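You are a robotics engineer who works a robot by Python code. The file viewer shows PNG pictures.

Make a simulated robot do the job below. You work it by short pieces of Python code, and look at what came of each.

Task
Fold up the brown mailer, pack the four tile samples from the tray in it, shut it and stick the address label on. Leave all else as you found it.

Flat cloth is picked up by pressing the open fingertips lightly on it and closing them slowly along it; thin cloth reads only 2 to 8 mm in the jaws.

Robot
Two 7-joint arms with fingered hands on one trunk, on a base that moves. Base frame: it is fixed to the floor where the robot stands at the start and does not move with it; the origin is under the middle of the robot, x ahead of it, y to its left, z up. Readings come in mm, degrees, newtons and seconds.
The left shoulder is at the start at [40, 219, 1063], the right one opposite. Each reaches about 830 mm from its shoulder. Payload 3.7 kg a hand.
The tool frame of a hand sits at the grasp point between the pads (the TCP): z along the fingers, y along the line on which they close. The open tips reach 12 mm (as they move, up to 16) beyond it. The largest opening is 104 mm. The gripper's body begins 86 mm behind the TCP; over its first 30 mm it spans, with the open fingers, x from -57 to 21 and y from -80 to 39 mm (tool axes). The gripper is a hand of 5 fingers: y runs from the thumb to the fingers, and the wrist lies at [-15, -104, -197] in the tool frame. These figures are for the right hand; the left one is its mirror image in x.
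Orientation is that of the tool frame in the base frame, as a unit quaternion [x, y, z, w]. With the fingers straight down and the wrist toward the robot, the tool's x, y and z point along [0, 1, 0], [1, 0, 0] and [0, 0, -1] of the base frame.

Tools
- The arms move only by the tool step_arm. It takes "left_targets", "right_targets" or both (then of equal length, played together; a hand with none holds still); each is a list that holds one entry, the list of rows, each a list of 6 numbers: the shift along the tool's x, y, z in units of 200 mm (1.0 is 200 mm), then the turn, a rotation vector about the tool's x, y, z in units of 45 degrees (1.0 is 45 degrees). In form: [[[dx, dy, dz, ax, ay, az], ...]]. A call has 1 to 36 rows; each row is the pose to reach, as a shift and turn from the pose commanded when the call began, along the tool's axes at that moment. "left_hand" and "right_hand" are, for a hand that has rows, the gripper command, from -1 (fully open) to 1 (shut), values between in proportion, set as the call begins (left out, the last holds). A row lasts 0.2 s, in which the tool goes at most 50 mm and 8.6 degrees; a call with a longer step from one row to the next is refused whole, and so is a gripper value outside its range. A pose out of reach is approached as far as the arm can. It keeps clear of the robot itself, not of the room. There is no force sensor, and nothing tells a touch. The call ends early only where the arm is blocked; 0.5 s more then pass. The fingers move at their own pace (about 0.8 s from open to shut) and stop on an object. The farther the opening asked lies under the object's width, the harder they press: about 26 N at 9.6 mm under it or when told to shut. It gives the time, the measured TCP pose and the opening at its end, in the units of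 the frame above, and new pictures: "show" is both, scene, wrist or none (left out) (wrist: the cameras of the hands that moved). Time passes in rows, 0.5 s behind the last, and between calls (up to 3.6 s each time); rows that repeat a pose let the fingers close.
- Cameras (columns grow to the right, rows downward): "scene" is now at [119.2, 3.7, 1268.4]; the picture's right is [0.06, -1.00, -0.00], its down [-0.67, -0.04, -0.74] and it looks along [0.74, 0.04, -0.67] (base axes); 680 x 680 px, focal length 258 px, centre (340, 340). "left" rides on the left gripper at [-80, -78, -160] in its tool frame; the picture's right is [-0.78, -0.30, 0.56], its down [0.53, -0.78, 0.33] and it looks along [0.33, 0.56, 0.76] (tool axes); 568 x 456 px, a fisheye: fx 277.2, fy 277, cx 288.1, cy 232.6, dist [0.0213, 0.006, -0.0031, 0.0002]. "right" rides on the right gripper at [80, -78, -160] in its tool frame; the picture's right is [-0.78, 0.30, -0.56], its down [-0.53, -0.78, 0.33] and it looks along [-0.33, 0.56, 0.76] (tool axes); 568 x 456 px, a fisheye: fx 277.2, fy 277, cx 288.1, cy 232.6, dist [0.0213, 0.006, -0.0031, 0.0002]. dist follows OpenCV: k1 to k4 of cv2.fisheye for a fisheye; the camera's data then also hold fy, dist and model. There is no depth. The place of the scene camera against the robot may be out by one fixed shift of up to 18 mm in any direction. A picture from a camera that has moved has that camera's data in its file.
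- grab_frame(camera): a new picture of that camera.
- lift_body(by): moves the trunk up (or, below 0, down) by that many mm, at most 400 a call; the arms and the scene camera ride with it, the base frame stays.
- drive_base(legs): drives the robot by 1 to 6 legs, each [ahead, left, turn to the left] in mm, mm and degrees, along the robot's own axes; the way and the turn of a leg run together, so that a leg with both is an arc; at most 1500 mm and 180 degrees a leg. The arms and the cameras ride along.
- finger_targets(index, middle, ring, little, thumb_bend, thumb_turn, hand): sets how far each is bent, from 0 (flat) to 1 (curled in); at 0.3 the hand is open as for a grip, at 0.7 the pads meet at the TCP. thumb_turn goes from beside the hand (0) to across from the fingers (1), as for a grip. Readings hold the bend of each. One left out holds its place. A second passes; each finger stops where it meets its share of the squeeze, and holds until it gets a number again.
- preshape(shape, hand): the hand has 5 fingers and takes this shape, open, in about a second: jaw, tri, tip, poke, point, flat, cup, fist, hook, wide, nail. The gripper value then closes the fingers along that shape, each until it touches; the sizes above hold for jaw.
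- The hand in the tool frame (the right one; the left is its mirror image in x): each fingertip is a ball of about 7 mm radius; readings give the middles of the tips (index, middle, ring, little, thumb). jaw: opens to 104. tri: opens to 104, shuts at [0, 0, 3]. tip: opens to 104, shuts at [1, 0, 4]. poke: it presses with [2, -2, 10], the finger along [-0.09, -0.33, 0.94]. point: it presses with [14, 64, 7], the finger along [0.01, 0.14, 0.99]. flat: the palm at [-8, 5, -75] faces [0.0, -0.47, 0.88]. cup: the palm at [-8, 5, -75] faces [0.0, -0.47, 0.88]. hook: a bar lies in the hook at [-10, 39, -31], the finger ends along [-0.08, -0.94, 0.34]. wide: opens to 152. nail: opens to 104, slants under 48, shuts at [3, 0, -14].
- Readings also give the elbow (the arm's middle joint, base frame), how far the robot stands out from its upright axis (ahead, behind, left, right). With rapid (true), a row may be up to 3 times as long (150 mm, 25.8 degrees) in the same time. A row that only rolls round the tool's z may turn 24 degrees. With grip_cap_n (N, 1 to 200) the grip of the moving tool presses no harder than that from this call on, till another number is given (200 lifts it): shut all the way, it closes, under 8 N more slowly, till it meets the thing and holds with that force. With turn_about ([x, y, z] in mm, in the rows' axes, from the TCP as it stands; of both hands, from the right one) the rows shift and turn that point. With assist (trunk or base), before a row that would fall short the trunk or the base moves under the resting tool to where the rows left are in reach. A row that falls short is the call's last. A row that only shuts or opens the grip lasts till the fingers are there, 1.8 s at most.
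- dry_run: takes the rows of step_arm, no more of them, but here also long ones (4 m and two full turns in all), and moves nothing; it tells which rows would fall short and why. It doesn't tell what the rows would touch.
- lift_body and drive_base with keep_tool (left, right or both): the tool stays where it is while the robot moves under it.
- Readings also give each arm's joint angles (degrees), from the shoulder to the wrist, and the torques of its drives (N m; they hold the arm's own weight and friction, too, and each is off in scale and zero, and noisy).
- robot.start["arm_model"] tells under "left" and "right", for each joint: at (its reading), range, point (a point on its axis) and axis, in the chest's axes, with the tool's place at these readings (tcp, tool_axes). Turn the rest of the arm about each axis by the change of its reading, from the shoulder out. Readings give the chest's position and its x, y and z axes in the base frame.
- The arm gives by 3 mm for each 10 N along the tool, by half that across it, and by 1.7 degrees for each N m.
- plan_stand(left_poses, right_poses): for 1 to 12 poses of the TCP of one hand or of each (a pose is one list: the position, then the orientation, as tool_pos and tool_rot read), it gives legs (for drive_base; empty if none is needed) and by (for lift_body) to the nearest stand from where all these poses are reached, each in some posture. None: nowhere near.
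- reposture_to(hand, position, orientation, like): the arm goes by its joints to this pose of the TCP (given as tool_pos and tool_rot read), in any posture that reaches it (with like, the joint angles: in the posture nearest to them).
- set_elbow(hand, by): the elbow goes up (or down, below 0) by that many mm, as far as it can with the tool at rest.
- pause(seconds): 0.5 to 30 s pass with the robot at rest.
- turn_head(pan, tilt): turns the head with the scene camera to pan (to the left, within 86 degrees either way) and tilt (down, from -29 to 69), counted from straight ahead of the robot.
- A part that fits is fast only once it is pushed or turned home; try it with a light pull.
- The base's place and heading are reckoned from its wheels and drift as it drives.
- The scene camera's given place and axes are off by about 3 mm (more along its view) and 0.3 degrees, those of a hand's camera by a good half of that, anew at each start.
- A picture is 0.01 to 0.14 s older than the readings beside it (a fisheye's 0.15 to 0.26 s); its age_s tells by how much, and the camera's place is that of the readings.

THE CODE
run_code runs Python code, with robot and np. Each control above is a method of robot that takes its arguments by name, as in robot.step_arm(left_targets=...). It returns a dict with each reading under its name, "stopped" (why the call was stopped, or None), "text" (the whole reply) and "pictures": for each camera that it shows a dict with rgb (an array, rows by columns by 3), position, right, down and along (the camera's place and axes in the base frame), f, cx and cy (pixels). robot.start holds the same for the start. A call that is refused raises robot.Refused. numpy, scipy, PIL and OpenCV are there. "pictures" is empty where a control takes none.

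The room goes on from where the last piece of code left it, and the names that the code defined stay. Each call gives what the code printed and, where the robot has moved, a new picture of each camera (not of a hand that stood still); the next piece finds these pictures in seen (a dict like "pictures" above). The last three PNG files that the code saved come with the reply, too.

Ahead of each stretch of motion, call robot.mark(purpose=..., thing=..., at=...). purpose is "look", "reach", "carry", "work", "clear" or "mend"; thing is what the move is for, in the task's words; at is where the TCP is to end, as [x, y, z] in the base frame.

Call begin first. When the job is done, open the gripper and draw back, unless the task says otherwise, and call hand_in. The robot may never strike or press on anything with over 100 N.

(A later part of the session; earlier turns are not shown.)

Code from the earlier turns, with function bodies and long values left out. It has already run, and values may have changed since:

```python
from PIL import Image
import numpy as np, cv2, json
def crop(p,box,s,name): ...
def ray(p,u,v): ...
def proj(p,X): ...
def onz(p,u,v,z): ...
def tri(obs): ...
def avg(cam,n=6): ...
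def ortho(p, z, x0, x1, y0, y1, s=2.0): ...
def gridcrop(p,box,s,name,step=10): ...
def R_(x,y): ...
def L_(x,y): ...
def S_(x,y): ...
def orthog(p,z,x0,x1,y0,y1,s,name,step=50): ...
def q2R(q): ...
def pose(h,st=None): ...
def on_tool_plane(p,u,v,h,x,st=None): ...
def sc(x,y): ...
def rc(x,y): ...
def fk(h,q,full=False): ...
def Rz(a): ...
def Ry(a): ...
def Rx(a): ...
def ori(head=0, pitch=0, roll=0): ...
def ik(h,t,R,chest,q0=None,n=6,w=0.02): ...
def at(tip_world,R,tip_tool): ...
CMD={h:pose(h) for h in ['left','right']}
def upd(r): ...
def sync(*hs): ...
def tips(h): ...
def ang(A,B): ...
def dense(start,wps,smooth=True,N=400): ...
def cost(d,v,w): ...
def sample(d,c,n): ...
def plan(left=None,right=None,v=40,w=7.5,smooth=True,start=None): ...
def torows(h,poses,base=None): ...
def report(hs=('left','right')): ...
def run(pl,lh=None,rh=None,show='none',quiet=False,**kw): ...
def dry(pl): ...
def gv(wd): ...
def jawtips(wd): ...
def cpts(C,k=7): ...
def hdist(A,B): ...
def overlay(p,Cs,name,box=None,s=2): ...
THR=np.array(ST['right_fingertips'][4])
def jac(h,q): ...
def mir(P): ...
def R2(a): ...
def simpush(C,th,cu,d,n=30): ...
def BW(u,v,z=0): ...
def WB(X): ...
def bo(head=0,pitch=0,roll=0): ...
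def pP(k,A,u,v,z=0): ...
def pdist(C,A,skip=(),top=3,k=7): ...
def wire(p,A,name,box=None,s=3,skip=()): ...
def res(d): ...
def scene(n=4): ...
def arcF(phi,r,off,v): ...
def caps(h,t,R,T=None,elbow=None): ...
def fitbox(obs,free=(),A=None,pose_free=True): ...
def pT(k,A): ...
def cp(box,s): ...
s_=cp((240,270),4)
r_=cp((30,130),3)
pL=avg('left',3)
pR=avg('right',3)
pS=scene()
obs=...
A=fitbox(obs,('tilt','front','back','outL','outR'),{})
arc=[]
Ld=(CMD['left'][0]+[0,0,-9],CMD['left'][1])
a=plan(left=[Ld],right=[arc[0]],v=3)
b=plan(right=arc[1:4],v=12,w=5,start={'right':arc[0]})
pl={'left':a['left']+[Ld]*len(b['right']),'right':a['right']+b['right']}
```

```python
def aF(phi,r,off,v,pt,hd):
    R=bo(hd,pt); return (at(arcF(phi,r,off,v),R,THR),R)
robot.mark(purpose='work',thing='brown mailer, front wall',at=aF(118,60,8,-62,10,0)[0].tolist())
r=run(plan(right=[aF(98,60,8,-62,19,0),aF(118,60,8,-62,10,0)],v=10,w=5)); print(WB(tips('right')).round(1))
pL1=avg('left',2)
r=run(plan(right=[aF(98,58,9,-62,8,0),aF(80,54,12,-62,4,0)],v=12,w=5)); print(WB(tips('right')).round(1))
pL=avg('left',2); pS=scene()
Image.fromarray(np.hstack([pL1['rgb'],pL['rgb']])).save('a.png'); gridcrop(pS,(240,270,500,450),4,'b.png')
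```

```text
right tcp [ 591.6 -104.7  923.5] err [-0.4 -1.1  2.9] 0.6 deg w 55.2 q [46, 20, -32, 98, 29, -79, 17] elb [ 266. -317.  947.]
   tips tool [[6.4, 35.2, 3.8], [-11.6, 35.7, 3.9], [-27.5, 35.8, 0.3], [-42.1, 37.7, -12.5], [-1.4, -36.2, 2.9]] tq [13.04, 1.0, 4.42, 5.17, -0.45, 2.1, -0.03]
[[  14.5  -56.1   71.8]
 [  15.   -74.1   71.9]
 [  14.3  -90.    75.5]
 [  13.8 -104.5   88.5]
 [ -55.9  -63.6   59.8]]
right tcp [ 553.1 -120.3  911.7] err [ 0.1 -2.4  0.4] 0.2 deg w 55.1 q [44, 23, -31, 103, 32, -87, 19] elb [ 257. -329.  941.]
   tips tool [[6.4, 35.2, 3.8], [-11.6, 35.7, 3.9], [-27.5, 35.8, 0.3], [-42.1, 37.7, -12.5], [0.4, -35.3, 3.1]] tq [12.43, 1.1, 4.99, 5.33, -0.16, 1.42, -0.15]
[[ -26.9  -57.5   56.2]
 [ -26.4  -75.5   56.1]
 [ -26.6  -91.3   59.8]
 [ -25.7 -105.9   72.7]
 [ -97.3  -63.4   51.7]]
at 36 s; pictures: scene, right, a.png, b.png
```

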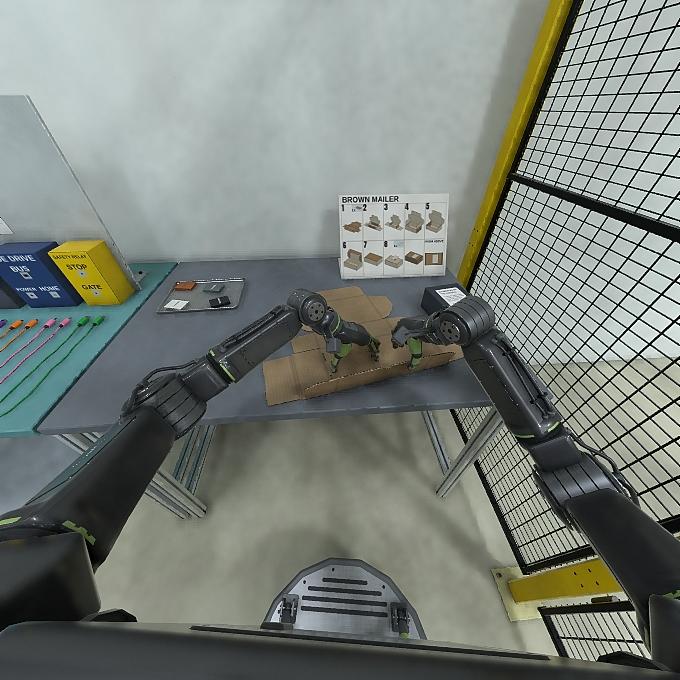

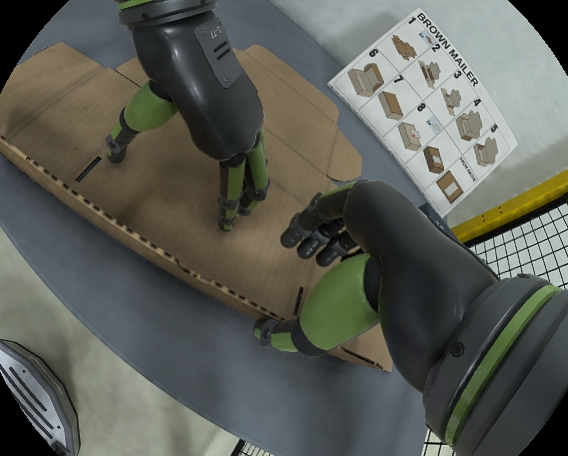

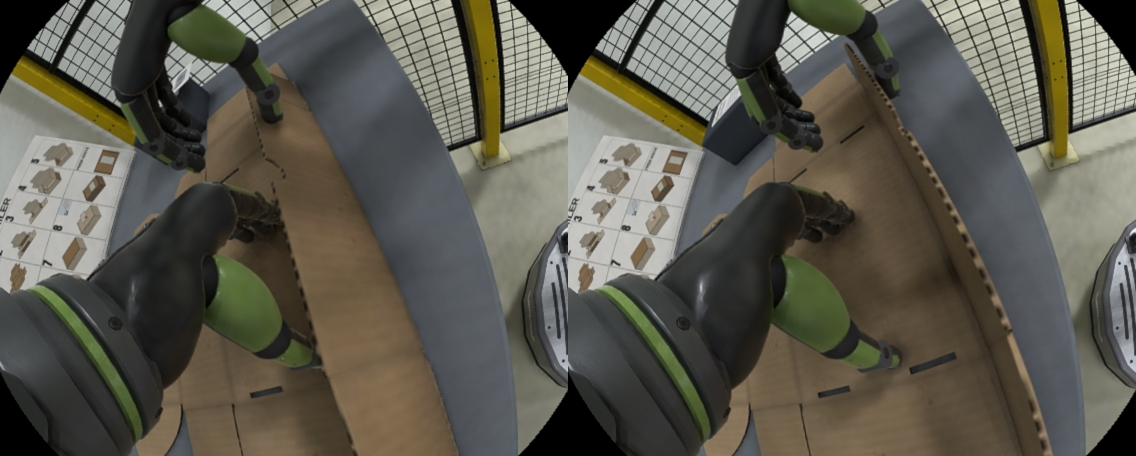

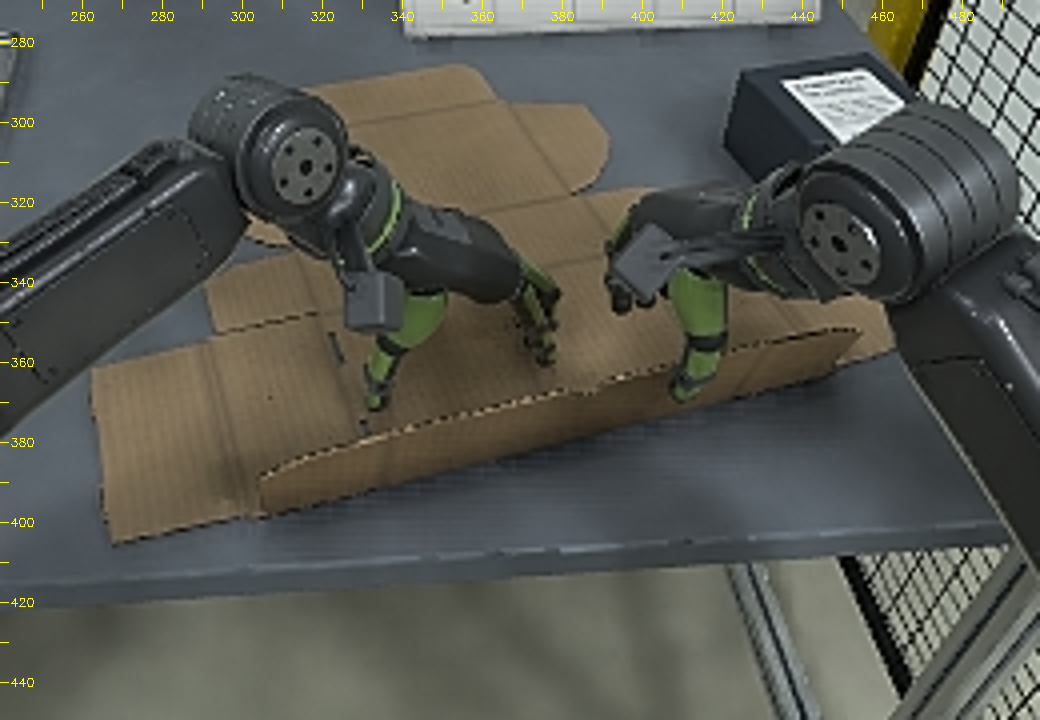

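```python
pR=avg('right',3); pL=avg('left',3)
obs=[(pS,s_(336,347),'base',(40,113.5)),(pS,s_(112,545),'inL',(-72,274)),(pS,s_(91,370),'inL',(72,274)),(pS,s_(586,106),'wingR',(271,-174)),(pS,s_(259,478),'earFL',(-132,188)),(pS,s_(862,332),'earFR',(-132,-188)),
(pL,(284,135),'base',(-40,-113.5)),(pL,(365,363.5),'base',(-40,113.5)),(pL,(265,391),'base',(40,113.5)),(pL,(233,404),'base',(77,115)),(pL,(440,331),'front',(-149,115)),
(pR,(88,169),'base',(-40,113.5)),(pR,(298,301),'base',(-40,-113.5)),(pR,(63,41),'inL',(72,274))]
A=fitbox(obs,('front',),{'front':78})
A1=fitbox([(pL1,(329,378),'front',(-149,115)),(pL1,(266,160),'front',(-149,-10))],('front',),{'front':110},pose_free=False)
print(WB(tips('right')).round(1))
wire(pL,A,'a.png',s=2); wire(pR,A,'b.png',s=2)
```

```text
C [591.9 -40.2] th 20.3 {'front': 76.5} res [ 0.8  1.2  0.4  0.7  0.6 -0.1  0.   0.2  0.4 -0.6  0.1 -0.2 -1.3 -2.7
 -0.2  2.4 -1.   3.4 -2.7 -1.1 -0.4 -1.  -0.4  1.4 -1.4  1.5 -1.2  1.8]
C [591.9 -40.2] th 20.3 {'front': 113.1} res [-3.3 -3.3 -0.2 -3. ]
[[ -28.7  -55.4   56.2]
 [ -28.3  -73.4   56.1]
 [ -28.6  -89.3   59.8]
 [ -27.7 -103.9   72.7]
 [ -99.1  -61.1   51.7]]
at 38 s; pictures: a.png, b.png
```

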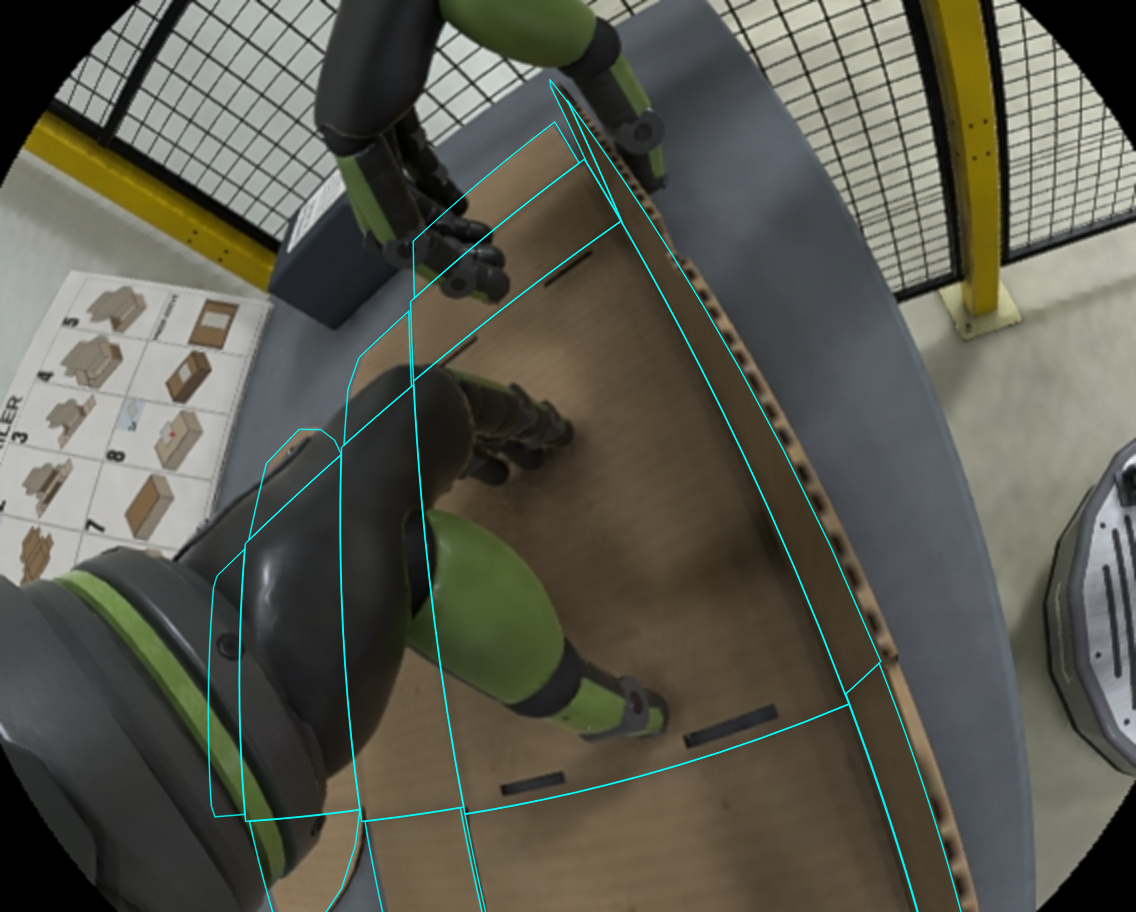

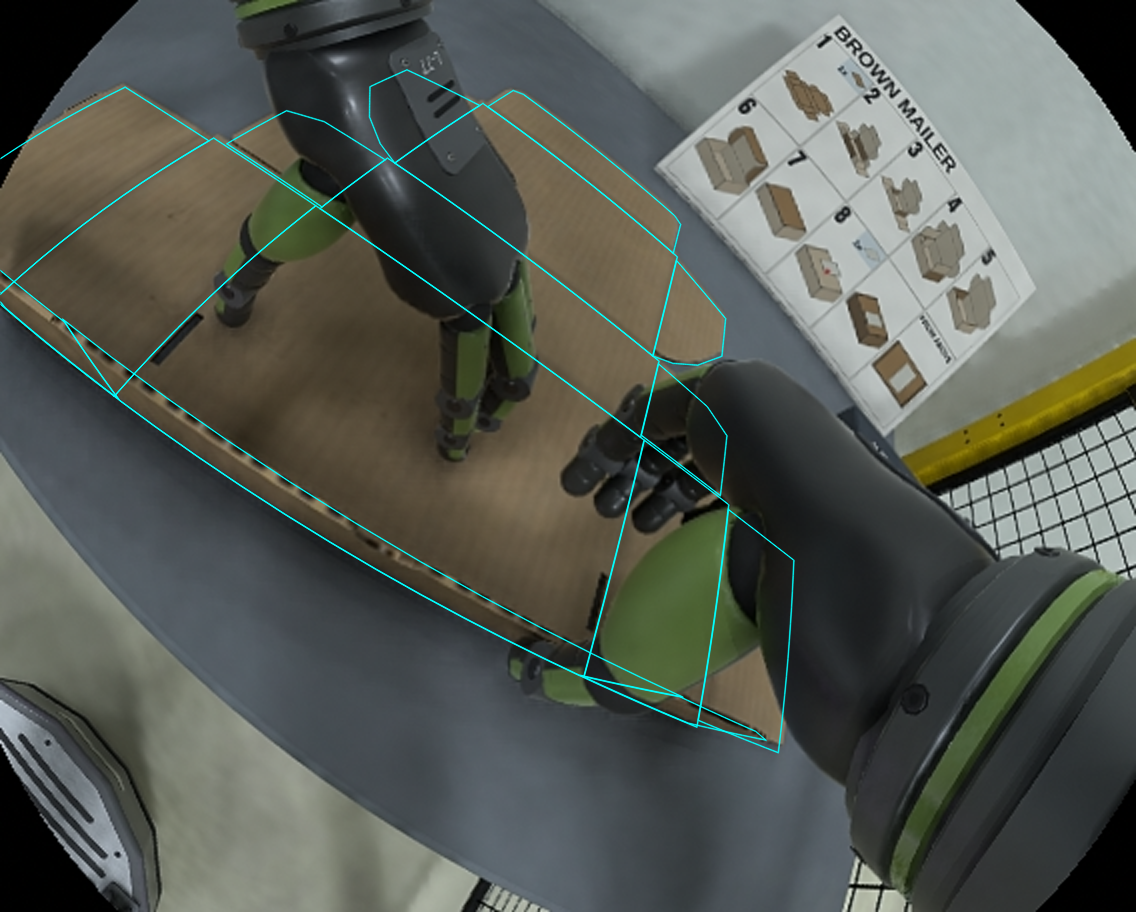

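```python
robot.mark(purpose='look',thing='brown mailer, front wall',at=aF(55,56,11,-62,10,0)[0].tolist())
r=run(plan(right=[aF(55,56,11,-62,10,0)],v=12,w=5)); print(WB(tips('right')).round(1))
pL=avg('left',3); wire(pL,{'front':70},'a.png',s=2)
```

```text
right tcp [ 535.9 -127.4  904.3] err [-0.2 -0.9  0.8] 0.4 deg w 54.9 q [36, 26, -30, 111, 30, -81, 20] elb [ 226. -350.  926.]
   tips tool [[6.4, 35.2, 3.8], [-11.6, 35.7, 3.9], [-27.5, 35.8, 0.3], [-42.1, 37.7, -12.5], [0.0, -35.6, 2.5]] tq [11.46, 1.29, 4.25, 5.44, -0.15, 1.2, 0.04]
[[ -47.4  -56.2   52.5]
 [ -47.   -74.2   52.5]
 [ -47.6  -90.    56.1]
 [ -48.1 -104.6   69.1]
 [-117.3  -62.1   41.2]]
at 40 s; pictures: scene, right, a.png
```

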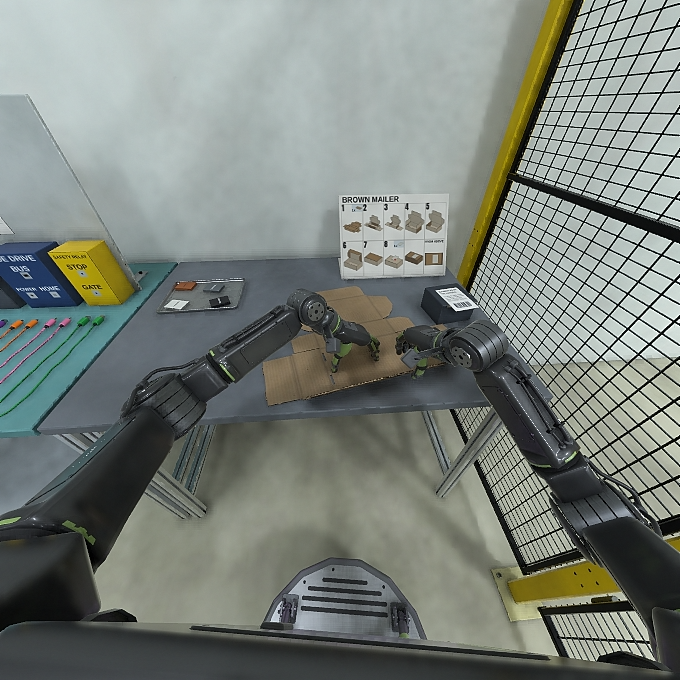

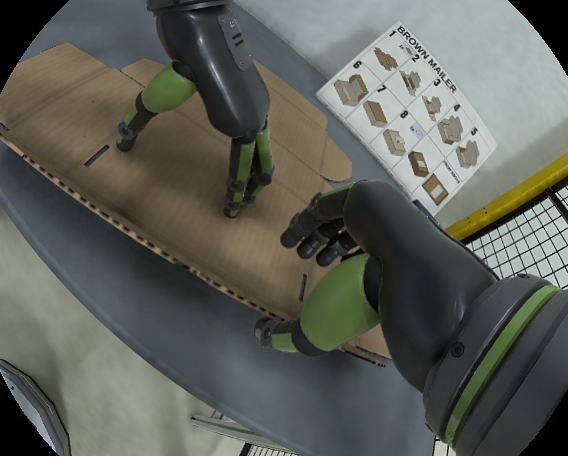

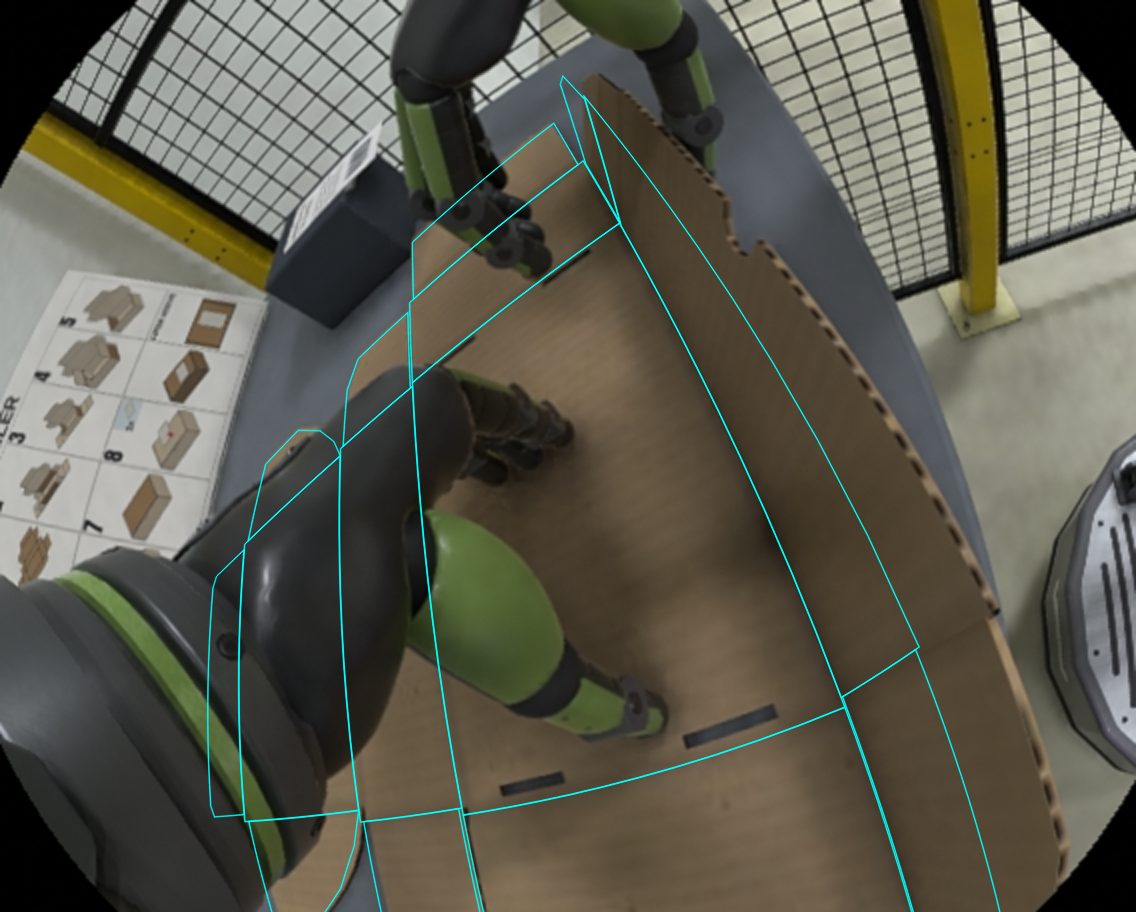

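```python
pL=avg('left',3); pR=avg('right',3)
A=fitbox([(pL,(494.5,307),'front',(-149,115))],('front',),{'front':55},pose_free=False)
T=pT('front',A); print('thumb in panel frame',((tips('right')[4]-T[:3,3])@T[:3,:3]).round(1))
gridcrop(pR,(200,270,330,370),8,'a.png'); gridcrop(pL,(280,20,400,140),8,'b.png')
```

```text
C [591.9 -40.2] th 20.3 {'front': 58.1} res [0. 0.]
thumb in panel frame [-132.9  -62.1  -13.3]
at 42 s; pictures: a.png, b.png
```

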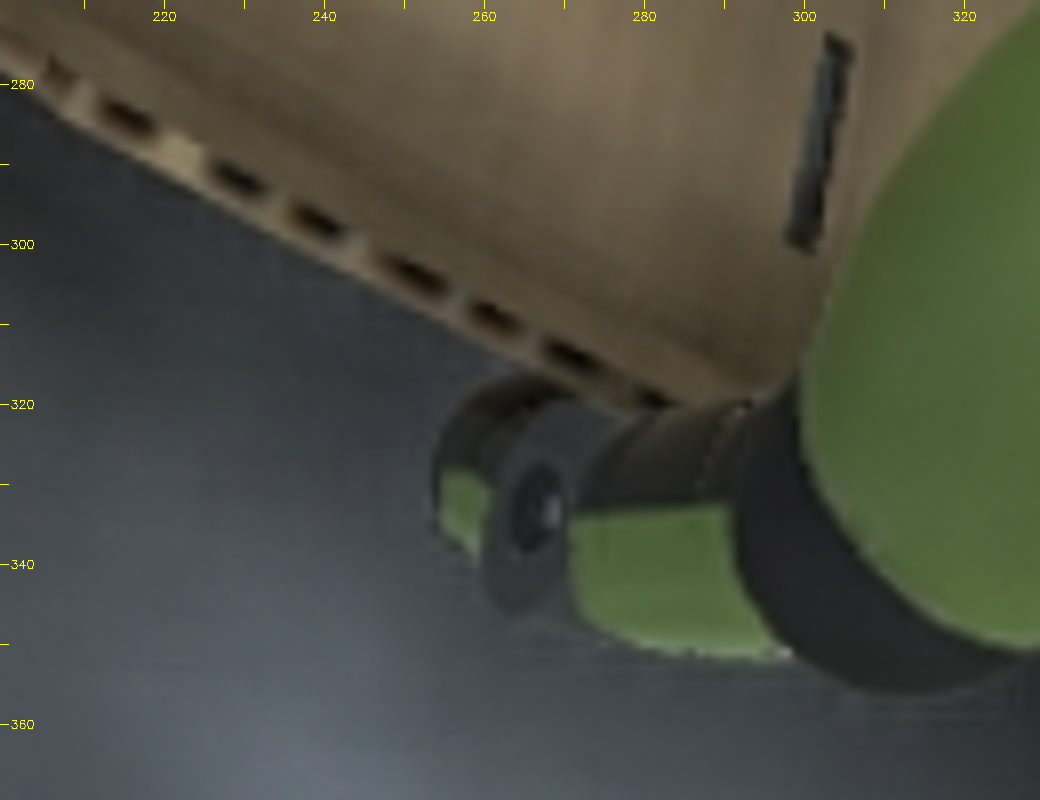

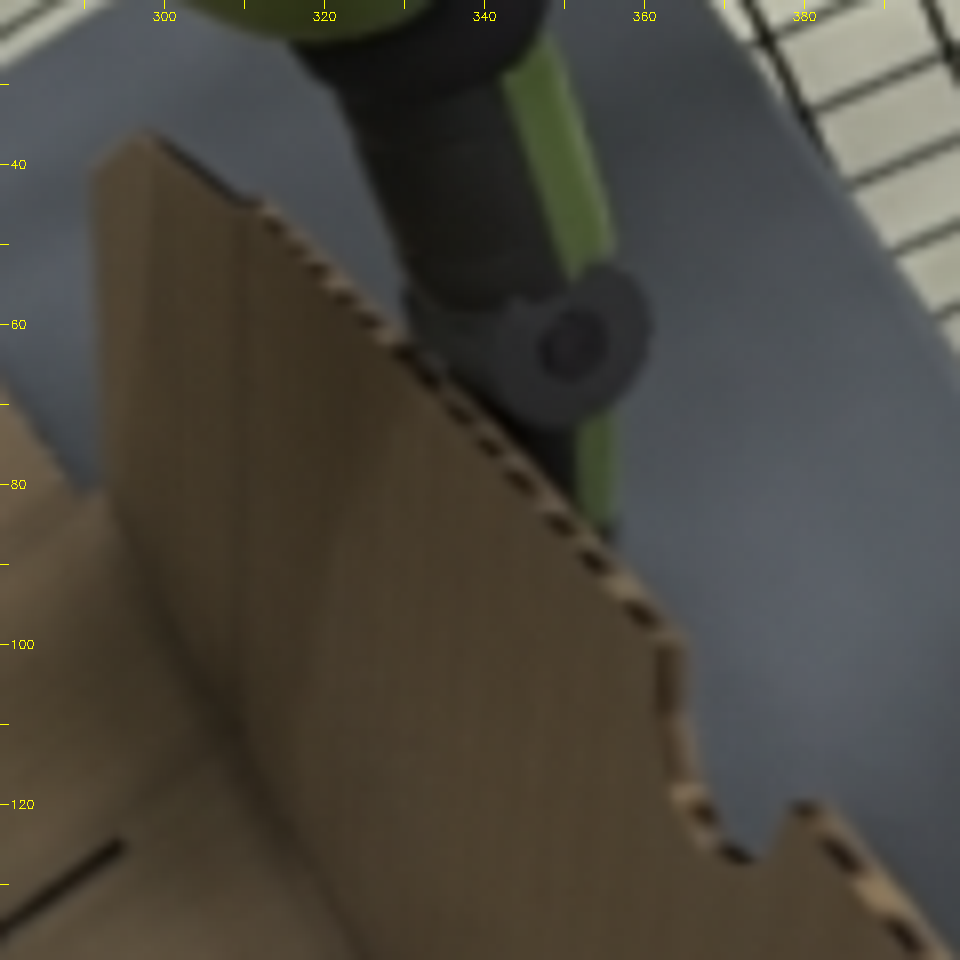

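```python
g_=aF(32,60,10,-62,32,0)
robot.mark(purpose='look',thing='brown mailer, front wall',at=g_[0].tolist())
r=run(plan(right=[g_],v=14,w=6)); print(WB(tips('right')).round(1))
pL=avg('left',3); wire(pL,{'front':50},'a.png',s=2)
```

```text
right tcp [ 516.8 -135.6  899.3] err [ 0.6 -1.8 -0.3] 0.2 deg w 55.3 q [15, 31, -24, 123, 16, -53, 22] elb [ 131. -376.  881.]
   tips tool [[6.4, 35.2, 3.8], [-11.6, 35.7, 3.9], [-27.5, 35.8, 0.3], [-42.1, 37.7, -12.5], [0.0, -35.6, 2.5]] tq [7.75, 2.98, 3.87, 6.86, -0.25, 1.72, -0.06]
[[ -71.7  -57.1   60.5]
 [ -71.2  -75.1   60.7]
 [ -73.1  -91.    63.8]
 [ -78.4 -105.5   75.7]
 [-132.3  -63.3   23.9]]
at 45 s; pictures: scene, right, a.png
```

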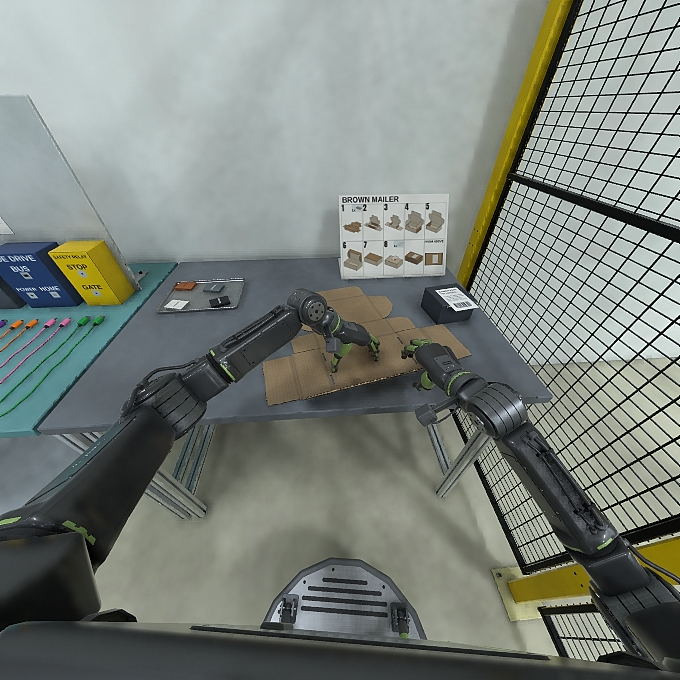

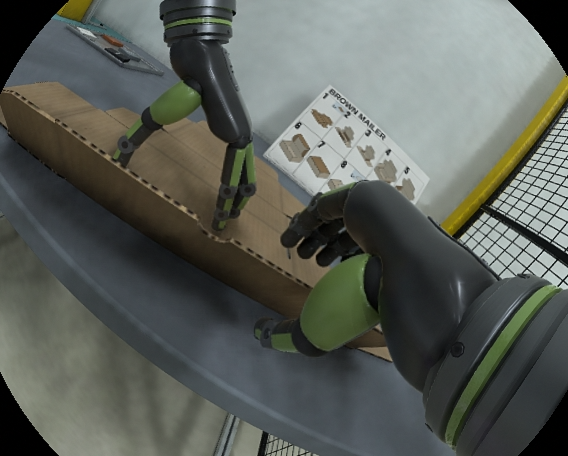

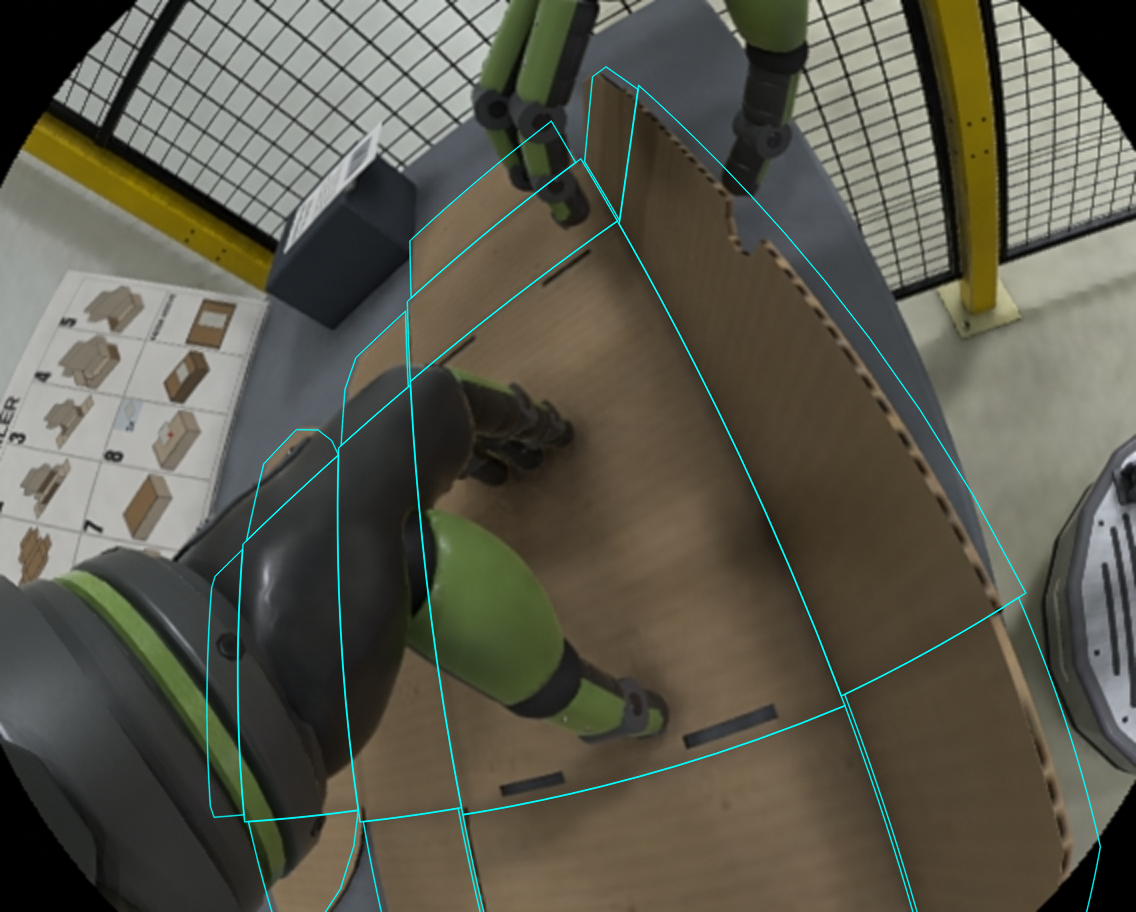

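```python
RH=bo(-87,0); t0=CMD['left'][0]
hold=(BW(40,45,11-7),RH)
wl=[(t0+[0,0,22],CMD['left'][1]),(BW(20,44,24),RH),(BW(40,45,18),RH),hold]
a=plan(left=wl,right=[aF(52,60,11,-70,30,0)],v=12)
wr=[aF(75,60,9,-70,26,0),aF(100,60,9,-70,19,0),aF(125,60,9,-70,12,0),aF(149,60,9,-70,8,0)]
for w_,ph in zip(wr,(75,100,125,149)): print(hdist(caps('left',*hold,jawtips(104)),caps('right',*w_)),pdist(caps('left',hold[0]+[0,0,7],RH,jawtips(104)),{'front':ph},skip=('base','outL','back'),top=1),pdist(caps('right',*w_),{'front':ph},top=2))
robot.mark(purpose='work',thing='brown mailer, front wall',at=wr[-1][0].tolist())
r=run(a,quiet=True)
r=run(plan(right=wr,v=14,w=5)); report(['left']); print(WB(tips('right')).round(1))
pL1=avg('left',2)
r=run(plan(right=[aF(120,58,9,-70,8,0),aF(95,55,10,-68,6,0),aF(66,54,12,-66,8,0)],v=16,w=5)); print(WB(tips('right')).round(1))
pL=avg('left',2)
Image.fromarray(pL1['rgb']).resize((1136,912)).save('a.png'); wire(pL,{'front':85},'b.png',s=2)
```

```text
(82.8, 'p0', 'f0') [(34.3, 'earBL', 'th')] [(-1.7, 'front', 'th'), (36.9, 'earFR', 'th')]
(63.0, 'p0', 'f0') [(34.3, 'earBL', 'th')] [(-1.4, 'front', 'th'), (36.9, 'earFR', 'th')]
(44.0, 'p0', 'f0') [(34.3, 'earBL', 'th')] [(-1.1, 'front', 'th'), (37.0, 'earFR', 'th')]
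(35.4, 'p0', 'f0') [(34.3, 'earBL', 'th')] [(-0.8, 'front', 'th'), (31.6, 'base', 'th')]
right tcp [ 619.2 -104.7  904.3] err [-2.4 -1.4  3. ] 0.0 deg w 55.9 q [49, 18, -33, 88, 31, -76, 14] elb [ 279. -307.  958.]
   tips tool [[6.4, 35.2, 3.8], [-11.6, 35.7, 3.9], [-27.5, 35.8, 0.3], [-42.1, 37.7, -12.5], [0.1, -38.3, 3.3]] tq [13.46, 0.51, 3.87, 4.57, -0.45, 2.49, -0.14]
left tcp [612.8  16.  863.1] err [-1.   0.2  4.8] 0.8 deg w 96.1 q [66, 12, -55, 56, 75, -67, -36] elb [ 329.  268. 1027.]
   tips tool [[-5.7, 59.1, 3.1], [12.2, 60.5, 3.7], [28.4, 59.9, 0.3], [43.0, 56.9, -20.0], [-1.2, -60.1, 1.3]] tq [12.95, -0.41, 3.81, 1.45, 0.52, -0.7, -0.15]
[[  38.6  -63.5   51.1]
 [  39.2  -81.5   51.1]
 [  38.8  -97.4   54.7]
 [  38.9 -112.    67.6]
 [ -34.2  -69.9   41.4]]
right tcp [ 544.8 -128.8  906.7] err [-0.6 -1.5 -0.4] 0.2 deg w 55.1 q [39, 26, -30, 108, 32, -83, 19] elb [ 236. -346.  933.]
   tips tool [[6.4, 35.2, 3.8], [-11.6, 35.7, 3.9], [-27.5, 35.8, 0.3], [-42.1, 37.7, -12.5], [0.7, -35.7, 3.1]] tq [11.51, 2.25, 4.74, 5.83, -0.06, 1.35, -0.05]
[[ -39.5  -60.3   53.7]
 [ -39.   -78.3   53.6]
 [ -39.3  -94.2   57.1]
 [ -39.3 -108.8   70.1]
 [-109.8  -66.1   44.3]]
at 53 s; pictures: scene, right, left, a.png, b.png
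```

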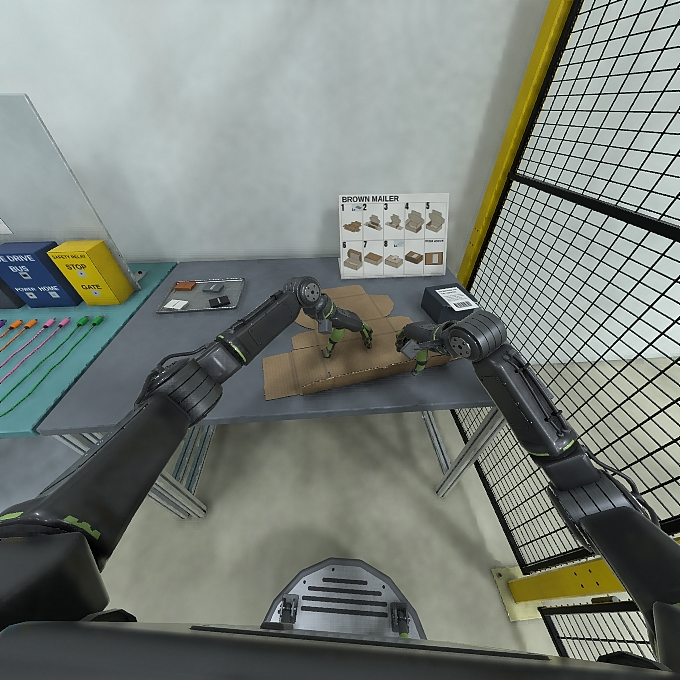

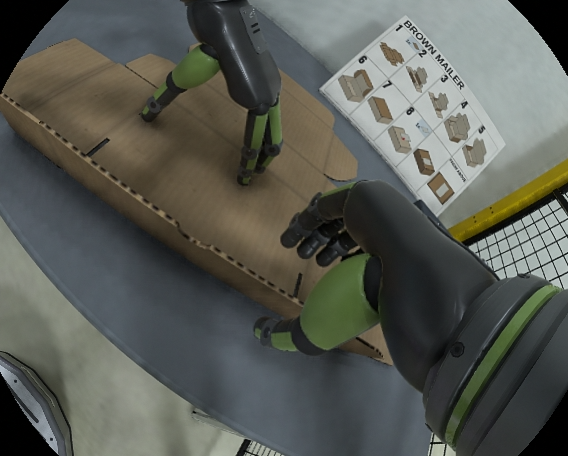

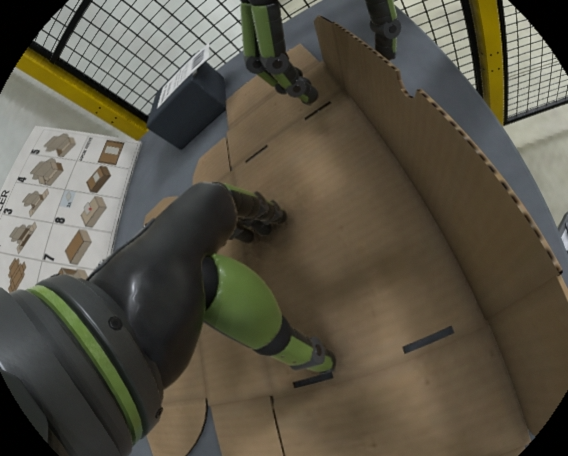

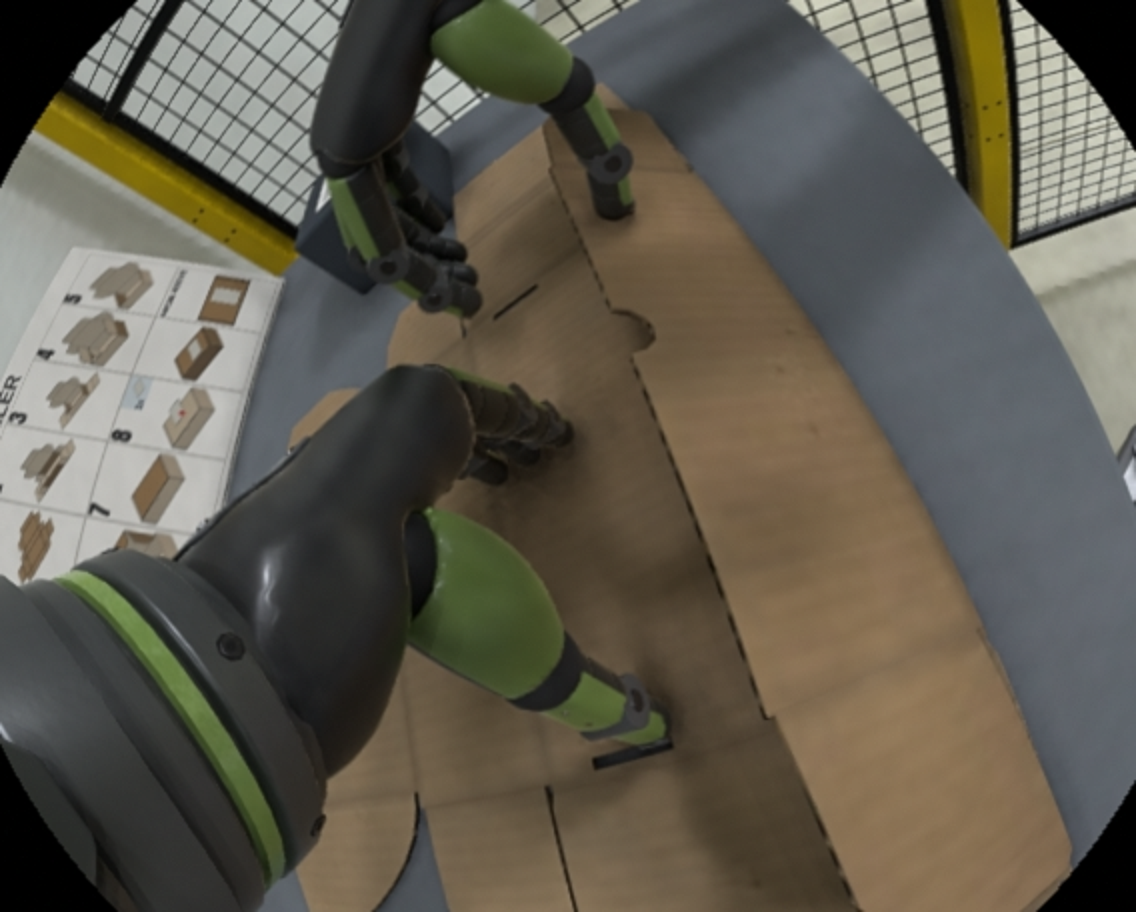

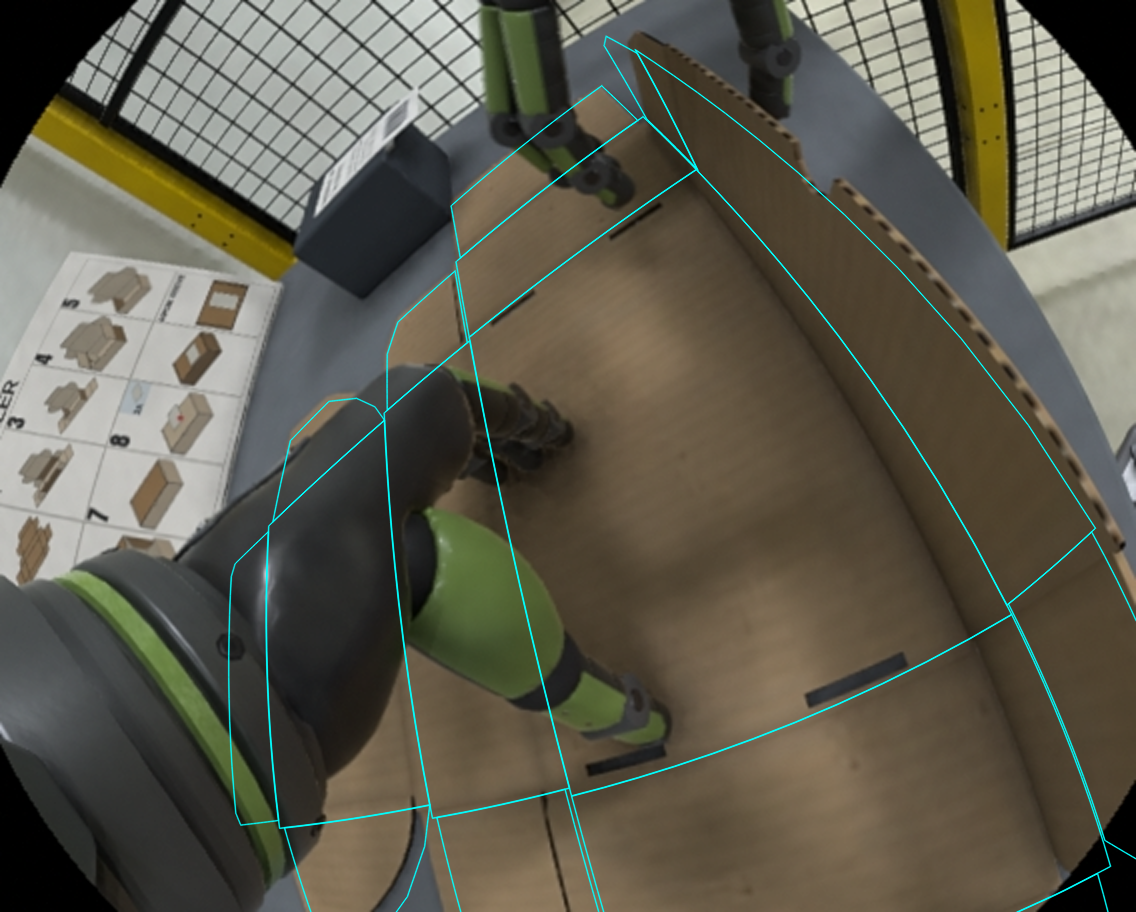

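```python
A1=fitbox([(pL1,(316,377),'base',(40,113.5)),(pL1,(258,151),'base',(40,-113.5)),(pL1,(274,393),'base',(77,115)),(pL1,(208,396),'back',(151,109)),(pL1,(384,358),'front',(-149,115)),(pL1,(316,177),'front',(-149,10)),(pL1,(490,316),'base',(-77,117,-2))],('front',),{'front':145})
pL=avg('left',3); pR=avg('right',3)
A=fitbox([(pL,(313,380),'base',(40,113.5)),(pL,(428,339.5),'base',(-40,113.5)),(pL,(256,154),'base',(40,-113.5)),(pL,(317.5,110),'base',(-40,-113.5)),(pL,(272,396),'base',(77,115)),(pL,(206,399),'back',(151,109)),(pL,(558,274),'front',(-149,115)),(pL,(416,91),'front',(-149,10)),
 (pR,(98,147),'base',(-40,113.5)),(pR,(297,286),'base',(-40,-113.5)),(pR,(76,38),'inL',(72,274))],('front',),{'front':80})
wire(pL,A,'b.png',s=2)
```

```text
C [597.7 -37.8] th 18.8 {'front': 138.5} res [-1.2  2.6 -1.1 -1.7 -2.1 -0.7 -1.8  1.1 -1.5 -0.3 -0.7 -1.2  5.1 -0.9]
C [598.8 -36.1] th 18.3 {'front': 73.2} res [-1.4  3.1  0.8  3.6 -0.5 -0.8 -0.4 -0.6 -2.6 -0.8 -1.1  0.3  0.1 -0.8
 -1.9 -4.2 -2.1  1.8 -0.6  2.4 -0.5 -0.4]
at 55 s; pictures: b.png
```

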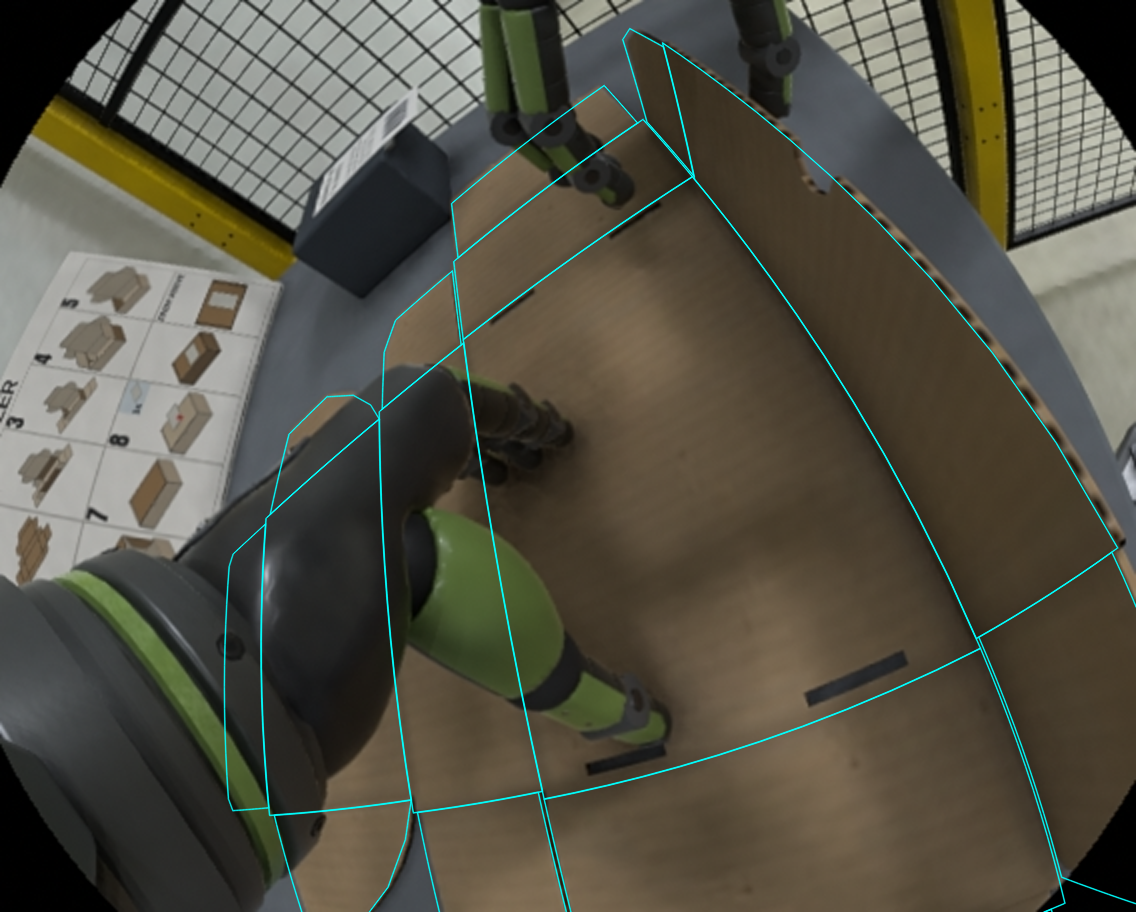

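```python
def ikb(h,t,R,base,z=1144,q0=None,n=2):
    x,y,a=base; Rb=Rz(a); o=np.array([x,y,z]); q,e,mg,el,wr=ik(h,Rb.T@(np.array(t)-o),Rb.T@R,np.zeros(3),q0,n)
    return q,e,mg,Rb@el+o,Rb@wr+o
FT=np.array([-14,104,-20.])
def lidpt(phi,r,off,v):
    c,s=np.cos(np.radians(phi)),np.sin(np.radians(phi)); return BW(76+r*c+off*s,v,r*s-off*c)
C_=[]
for phi,hd,pt in [(8,-75,16),(45,-85,22),(90,-92,22),(130,-92,18),(162,-90,12)]:
    R=bo(hd,pt); C_.append(('L lid%d'%phi,'left',at(lidpt(phi,170,10,130),R,FT),R))
C_+=[('R pinch','right',BW(-92,-40,50),bo(0,12)),('R lift','right',BW(-65,-40,160),bo(0,0)),('R hold','right',BW(-84,-40,20),bo(0,-10)),('R hold2','right',BW(-84,-240,20),bo(0,-10)),
('L side0','left',at(BW(-20,262,8),bo(-90,45),[0,-36,3]),bo(-90,45)),('L side1','left',BW(0,118,35),bo(-90,0)),('L earB','left',BW(90,170,50),bo(-60,0))]
for b in [(112,20,-10),(130,0,-15),(140,30,-5)]:
    print(b)
    for k,h,t,R in C_:
        q,e,mg,el,wr=ikb(h,t,R,b); print('  %-9s'%k,q.round(0),'err %.1f marg %.0f'%(e,mg),el.round(0),wr.round(0))
```

```text
(112, 20, -10)
  L lid8    [ 39.  42. -21.  63.  89. -63. -59.] err 0.0 marg 52 [386. 406. 968.] [679. 389. 981.]
  L lid45   [ 68.  61. -74.  70. -44.  53. 108.] err 0.0 marg 62 [ 391.  468. 1087.] [ 675.  401. 1054.]
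  L lid90   [ 32.  59. -16.  98. 107. -70. -47.] err 0.0 marg 45 [ 339.  476. 1011.] [ 594.  372. 1111.]
  L lid130  [  6.  66.  -3. 124. 101. -59. -34.] err 0.0 marg 20 [ 272.  510. 1019.] [ 490.  330. 1095.]
  L lid162  [ 16.  84. -37. 135.  89. -32. -23.] err 0.0 marg 9 [ 269.  536. 1107.] [ 431.  299. 1046.]
  R pinch   [ 64.  43. -77. 131.  31. -71.  60.] err 0.0 marg 13 [ 297. -437. 1041.] [ 393. -162. 1076.]
  R lift    [ 99.  35. -87. 117.  70. -72.  57.] err 0.0 marg 27 [ 345. -412. 1189.] [ 455. -142. 1212.]
  R hold    [ 79.  33. -89. 113.  58. -73.  55.] err 0.0 marg 31 [ 351. -404. 1095.] [ 471. -136. 1087.]
  R hold2   [ 71.  50. -74.  94.  71. -66.  15.] err 0.0 marg 49 [ 276. -465. 1080.] [ 534. -326. 1087.]
  L side0   [ 12.  88. -51. 115.  16.  37.  43.] err 0.0 marg 29 [ 260.  539. 1121.] [452. 391. 956.]
  L side1   [ 63.  54. -67. 115.  79. -60.  -6.] err 0.0 marg 29 [ 411.  440. 1058.] [ 543.  180. 1087.]
  L earB    [ 64.  61. -66. 111.  68. -60.  18.] err 0.0 marg 33 [ 388.  469. 1078.] [ 563.  234. 1102.]
(130, 0, -15)
  L lid8    [ 24.  50.  -9.  72.  92. -63. -58.] err 0.0 marg 52 [386. 408. 963.] [679. 389. 981.]
  L lid45   [ 60.  74. -68.  78. -40.  51. 106.] err 0.0 marg 64 [ 393.  469. 1098.] [ 675.  401. 1054.]
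  L lid90   [-18. 105.  -1. 104. -13.  41.  92.] err 0.0 marg 40 [ 346.  488. 1216.] [ 594.  372. 1111.]
  L lid130  [ 11. 110. -36. 129. -16.  24.  92.] err 0.0 marg 15 [ 299.  495. 1245.] [ 490.  330. 1095.]
  L lid162  [ -6. 112. -35. 140.  -4.   4.  72.] err 0.0 marg 4 [ 327.  485. 1248.] [ 431.  299. 1046.]
  R pinch   [ 67.  34. -82. 130.  29. -73.  63.] err 0.0 marg 14 [ 312. -442. 1041.] [ 393. -162. 1076.]
  R lift    [100.  27. -88. 115.  70. -71.  60.] err 0.0 marg 29 [ 354. -417. 1199.] [ 455. -142. 1212.]
  R hold    [ 81.  25. -91. 112.  58. -73.  57.] err 0.0 marg 32 [ 362. -408. 1099.] [ 471. -136. 1087.]
  R hold2   [ 73.  44. -77.  95.  70. -67.  18.] err 0.0 marg 48 [ 283. -478. 1079.] [ 534. -326. 1087.]
  L side0   [ 10. 100. -62. 118.  34.  47.  23.] err 0.0 marg 26 [ 308.  507. 1183.] [452. 391. 956.]
  L side1   [ 55.  66. -61. 123.  79. -57.  -4.] err 0.0 marg 21 [ 417.  444. 1069.] [ 543.  180. 1087.]
  L earB    [ 54.  74. -57. 119.  69. -57.  19.] err 0.0 marg 25 [ 388.  470. 1092.] [ 563.  234. 1102.]
(140, 30, -5)
  L lid8    [ 40.  40. -27.  68.  88. -61. -56.] err 0.0 marg 54 [388. 425. 963.] [679. 389. 981.]
  L lid45   [ 70.  58. -77.  74. -46.  50. 111.] err 0.0 marg 61 [ 396.  487. 1086.] [ 675.  401. 1054.]
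  L lid90   [ 38.  56. -24. 101. 106. -68. -44.] err 0.0 marg 43 [ 347.  492. 1009.] [ 594.  372. 1111.]
  L lid130  [ 19.  66. -19. 127.  99. -56. -31.] err 0.0 marg 17 [ 285.  527. 1023.] [ 490.  330. 1095.]
  L lid162  [ 23.  76. -43. 138.  80. -40. -17.] err 0.0 marg 6 [ 273.  545. 1066.] [ 431.  299. 1046.]
  R pinch   [ 60.  52. -75. 140.  27. -74.  65.] err 0.0 marg 4 [ 320. -445. 1045.] [ 393. -162. 1076.]
  R lift    [101.  46. -88. 127.  70. -75.  62.] err 0.0 marg 17 [ 371. -422. 1190.] [ 455. -142. 1212.]
  R hold    [ 78.  44. -89. 124.  56. -75.  60.] err 0.0 marg 20 [ 378. -415. 1096.] [ 471. -136. 1087.]
  R hold2   [ 52.  60. -52. 105.  67. -72.  15.] err 0.0 marg 39 [ 280. -468. 1049.] [ 534. -326. 1087.]
  L side0   [ 14.  83. -49. 118.   4.  33.  53.] err 0.0 marg 26 [ 251.  555. 1092.] [452. 391. 956.]
  L side1   [ 65.  47. -71. 116.  76. -61.  -2.] err 0.0 marg 28 [ 426.  447. 1053.] [ 543.  180. 1087.]
  L earB    [ 67.  55. -70. 114.  66. -61.  22.] err 0.0 marg 30 [ 403.  479. 1074.] [ 563.  234. 1102.]
at 55 s; pictures: none, as the robot has not moved
```

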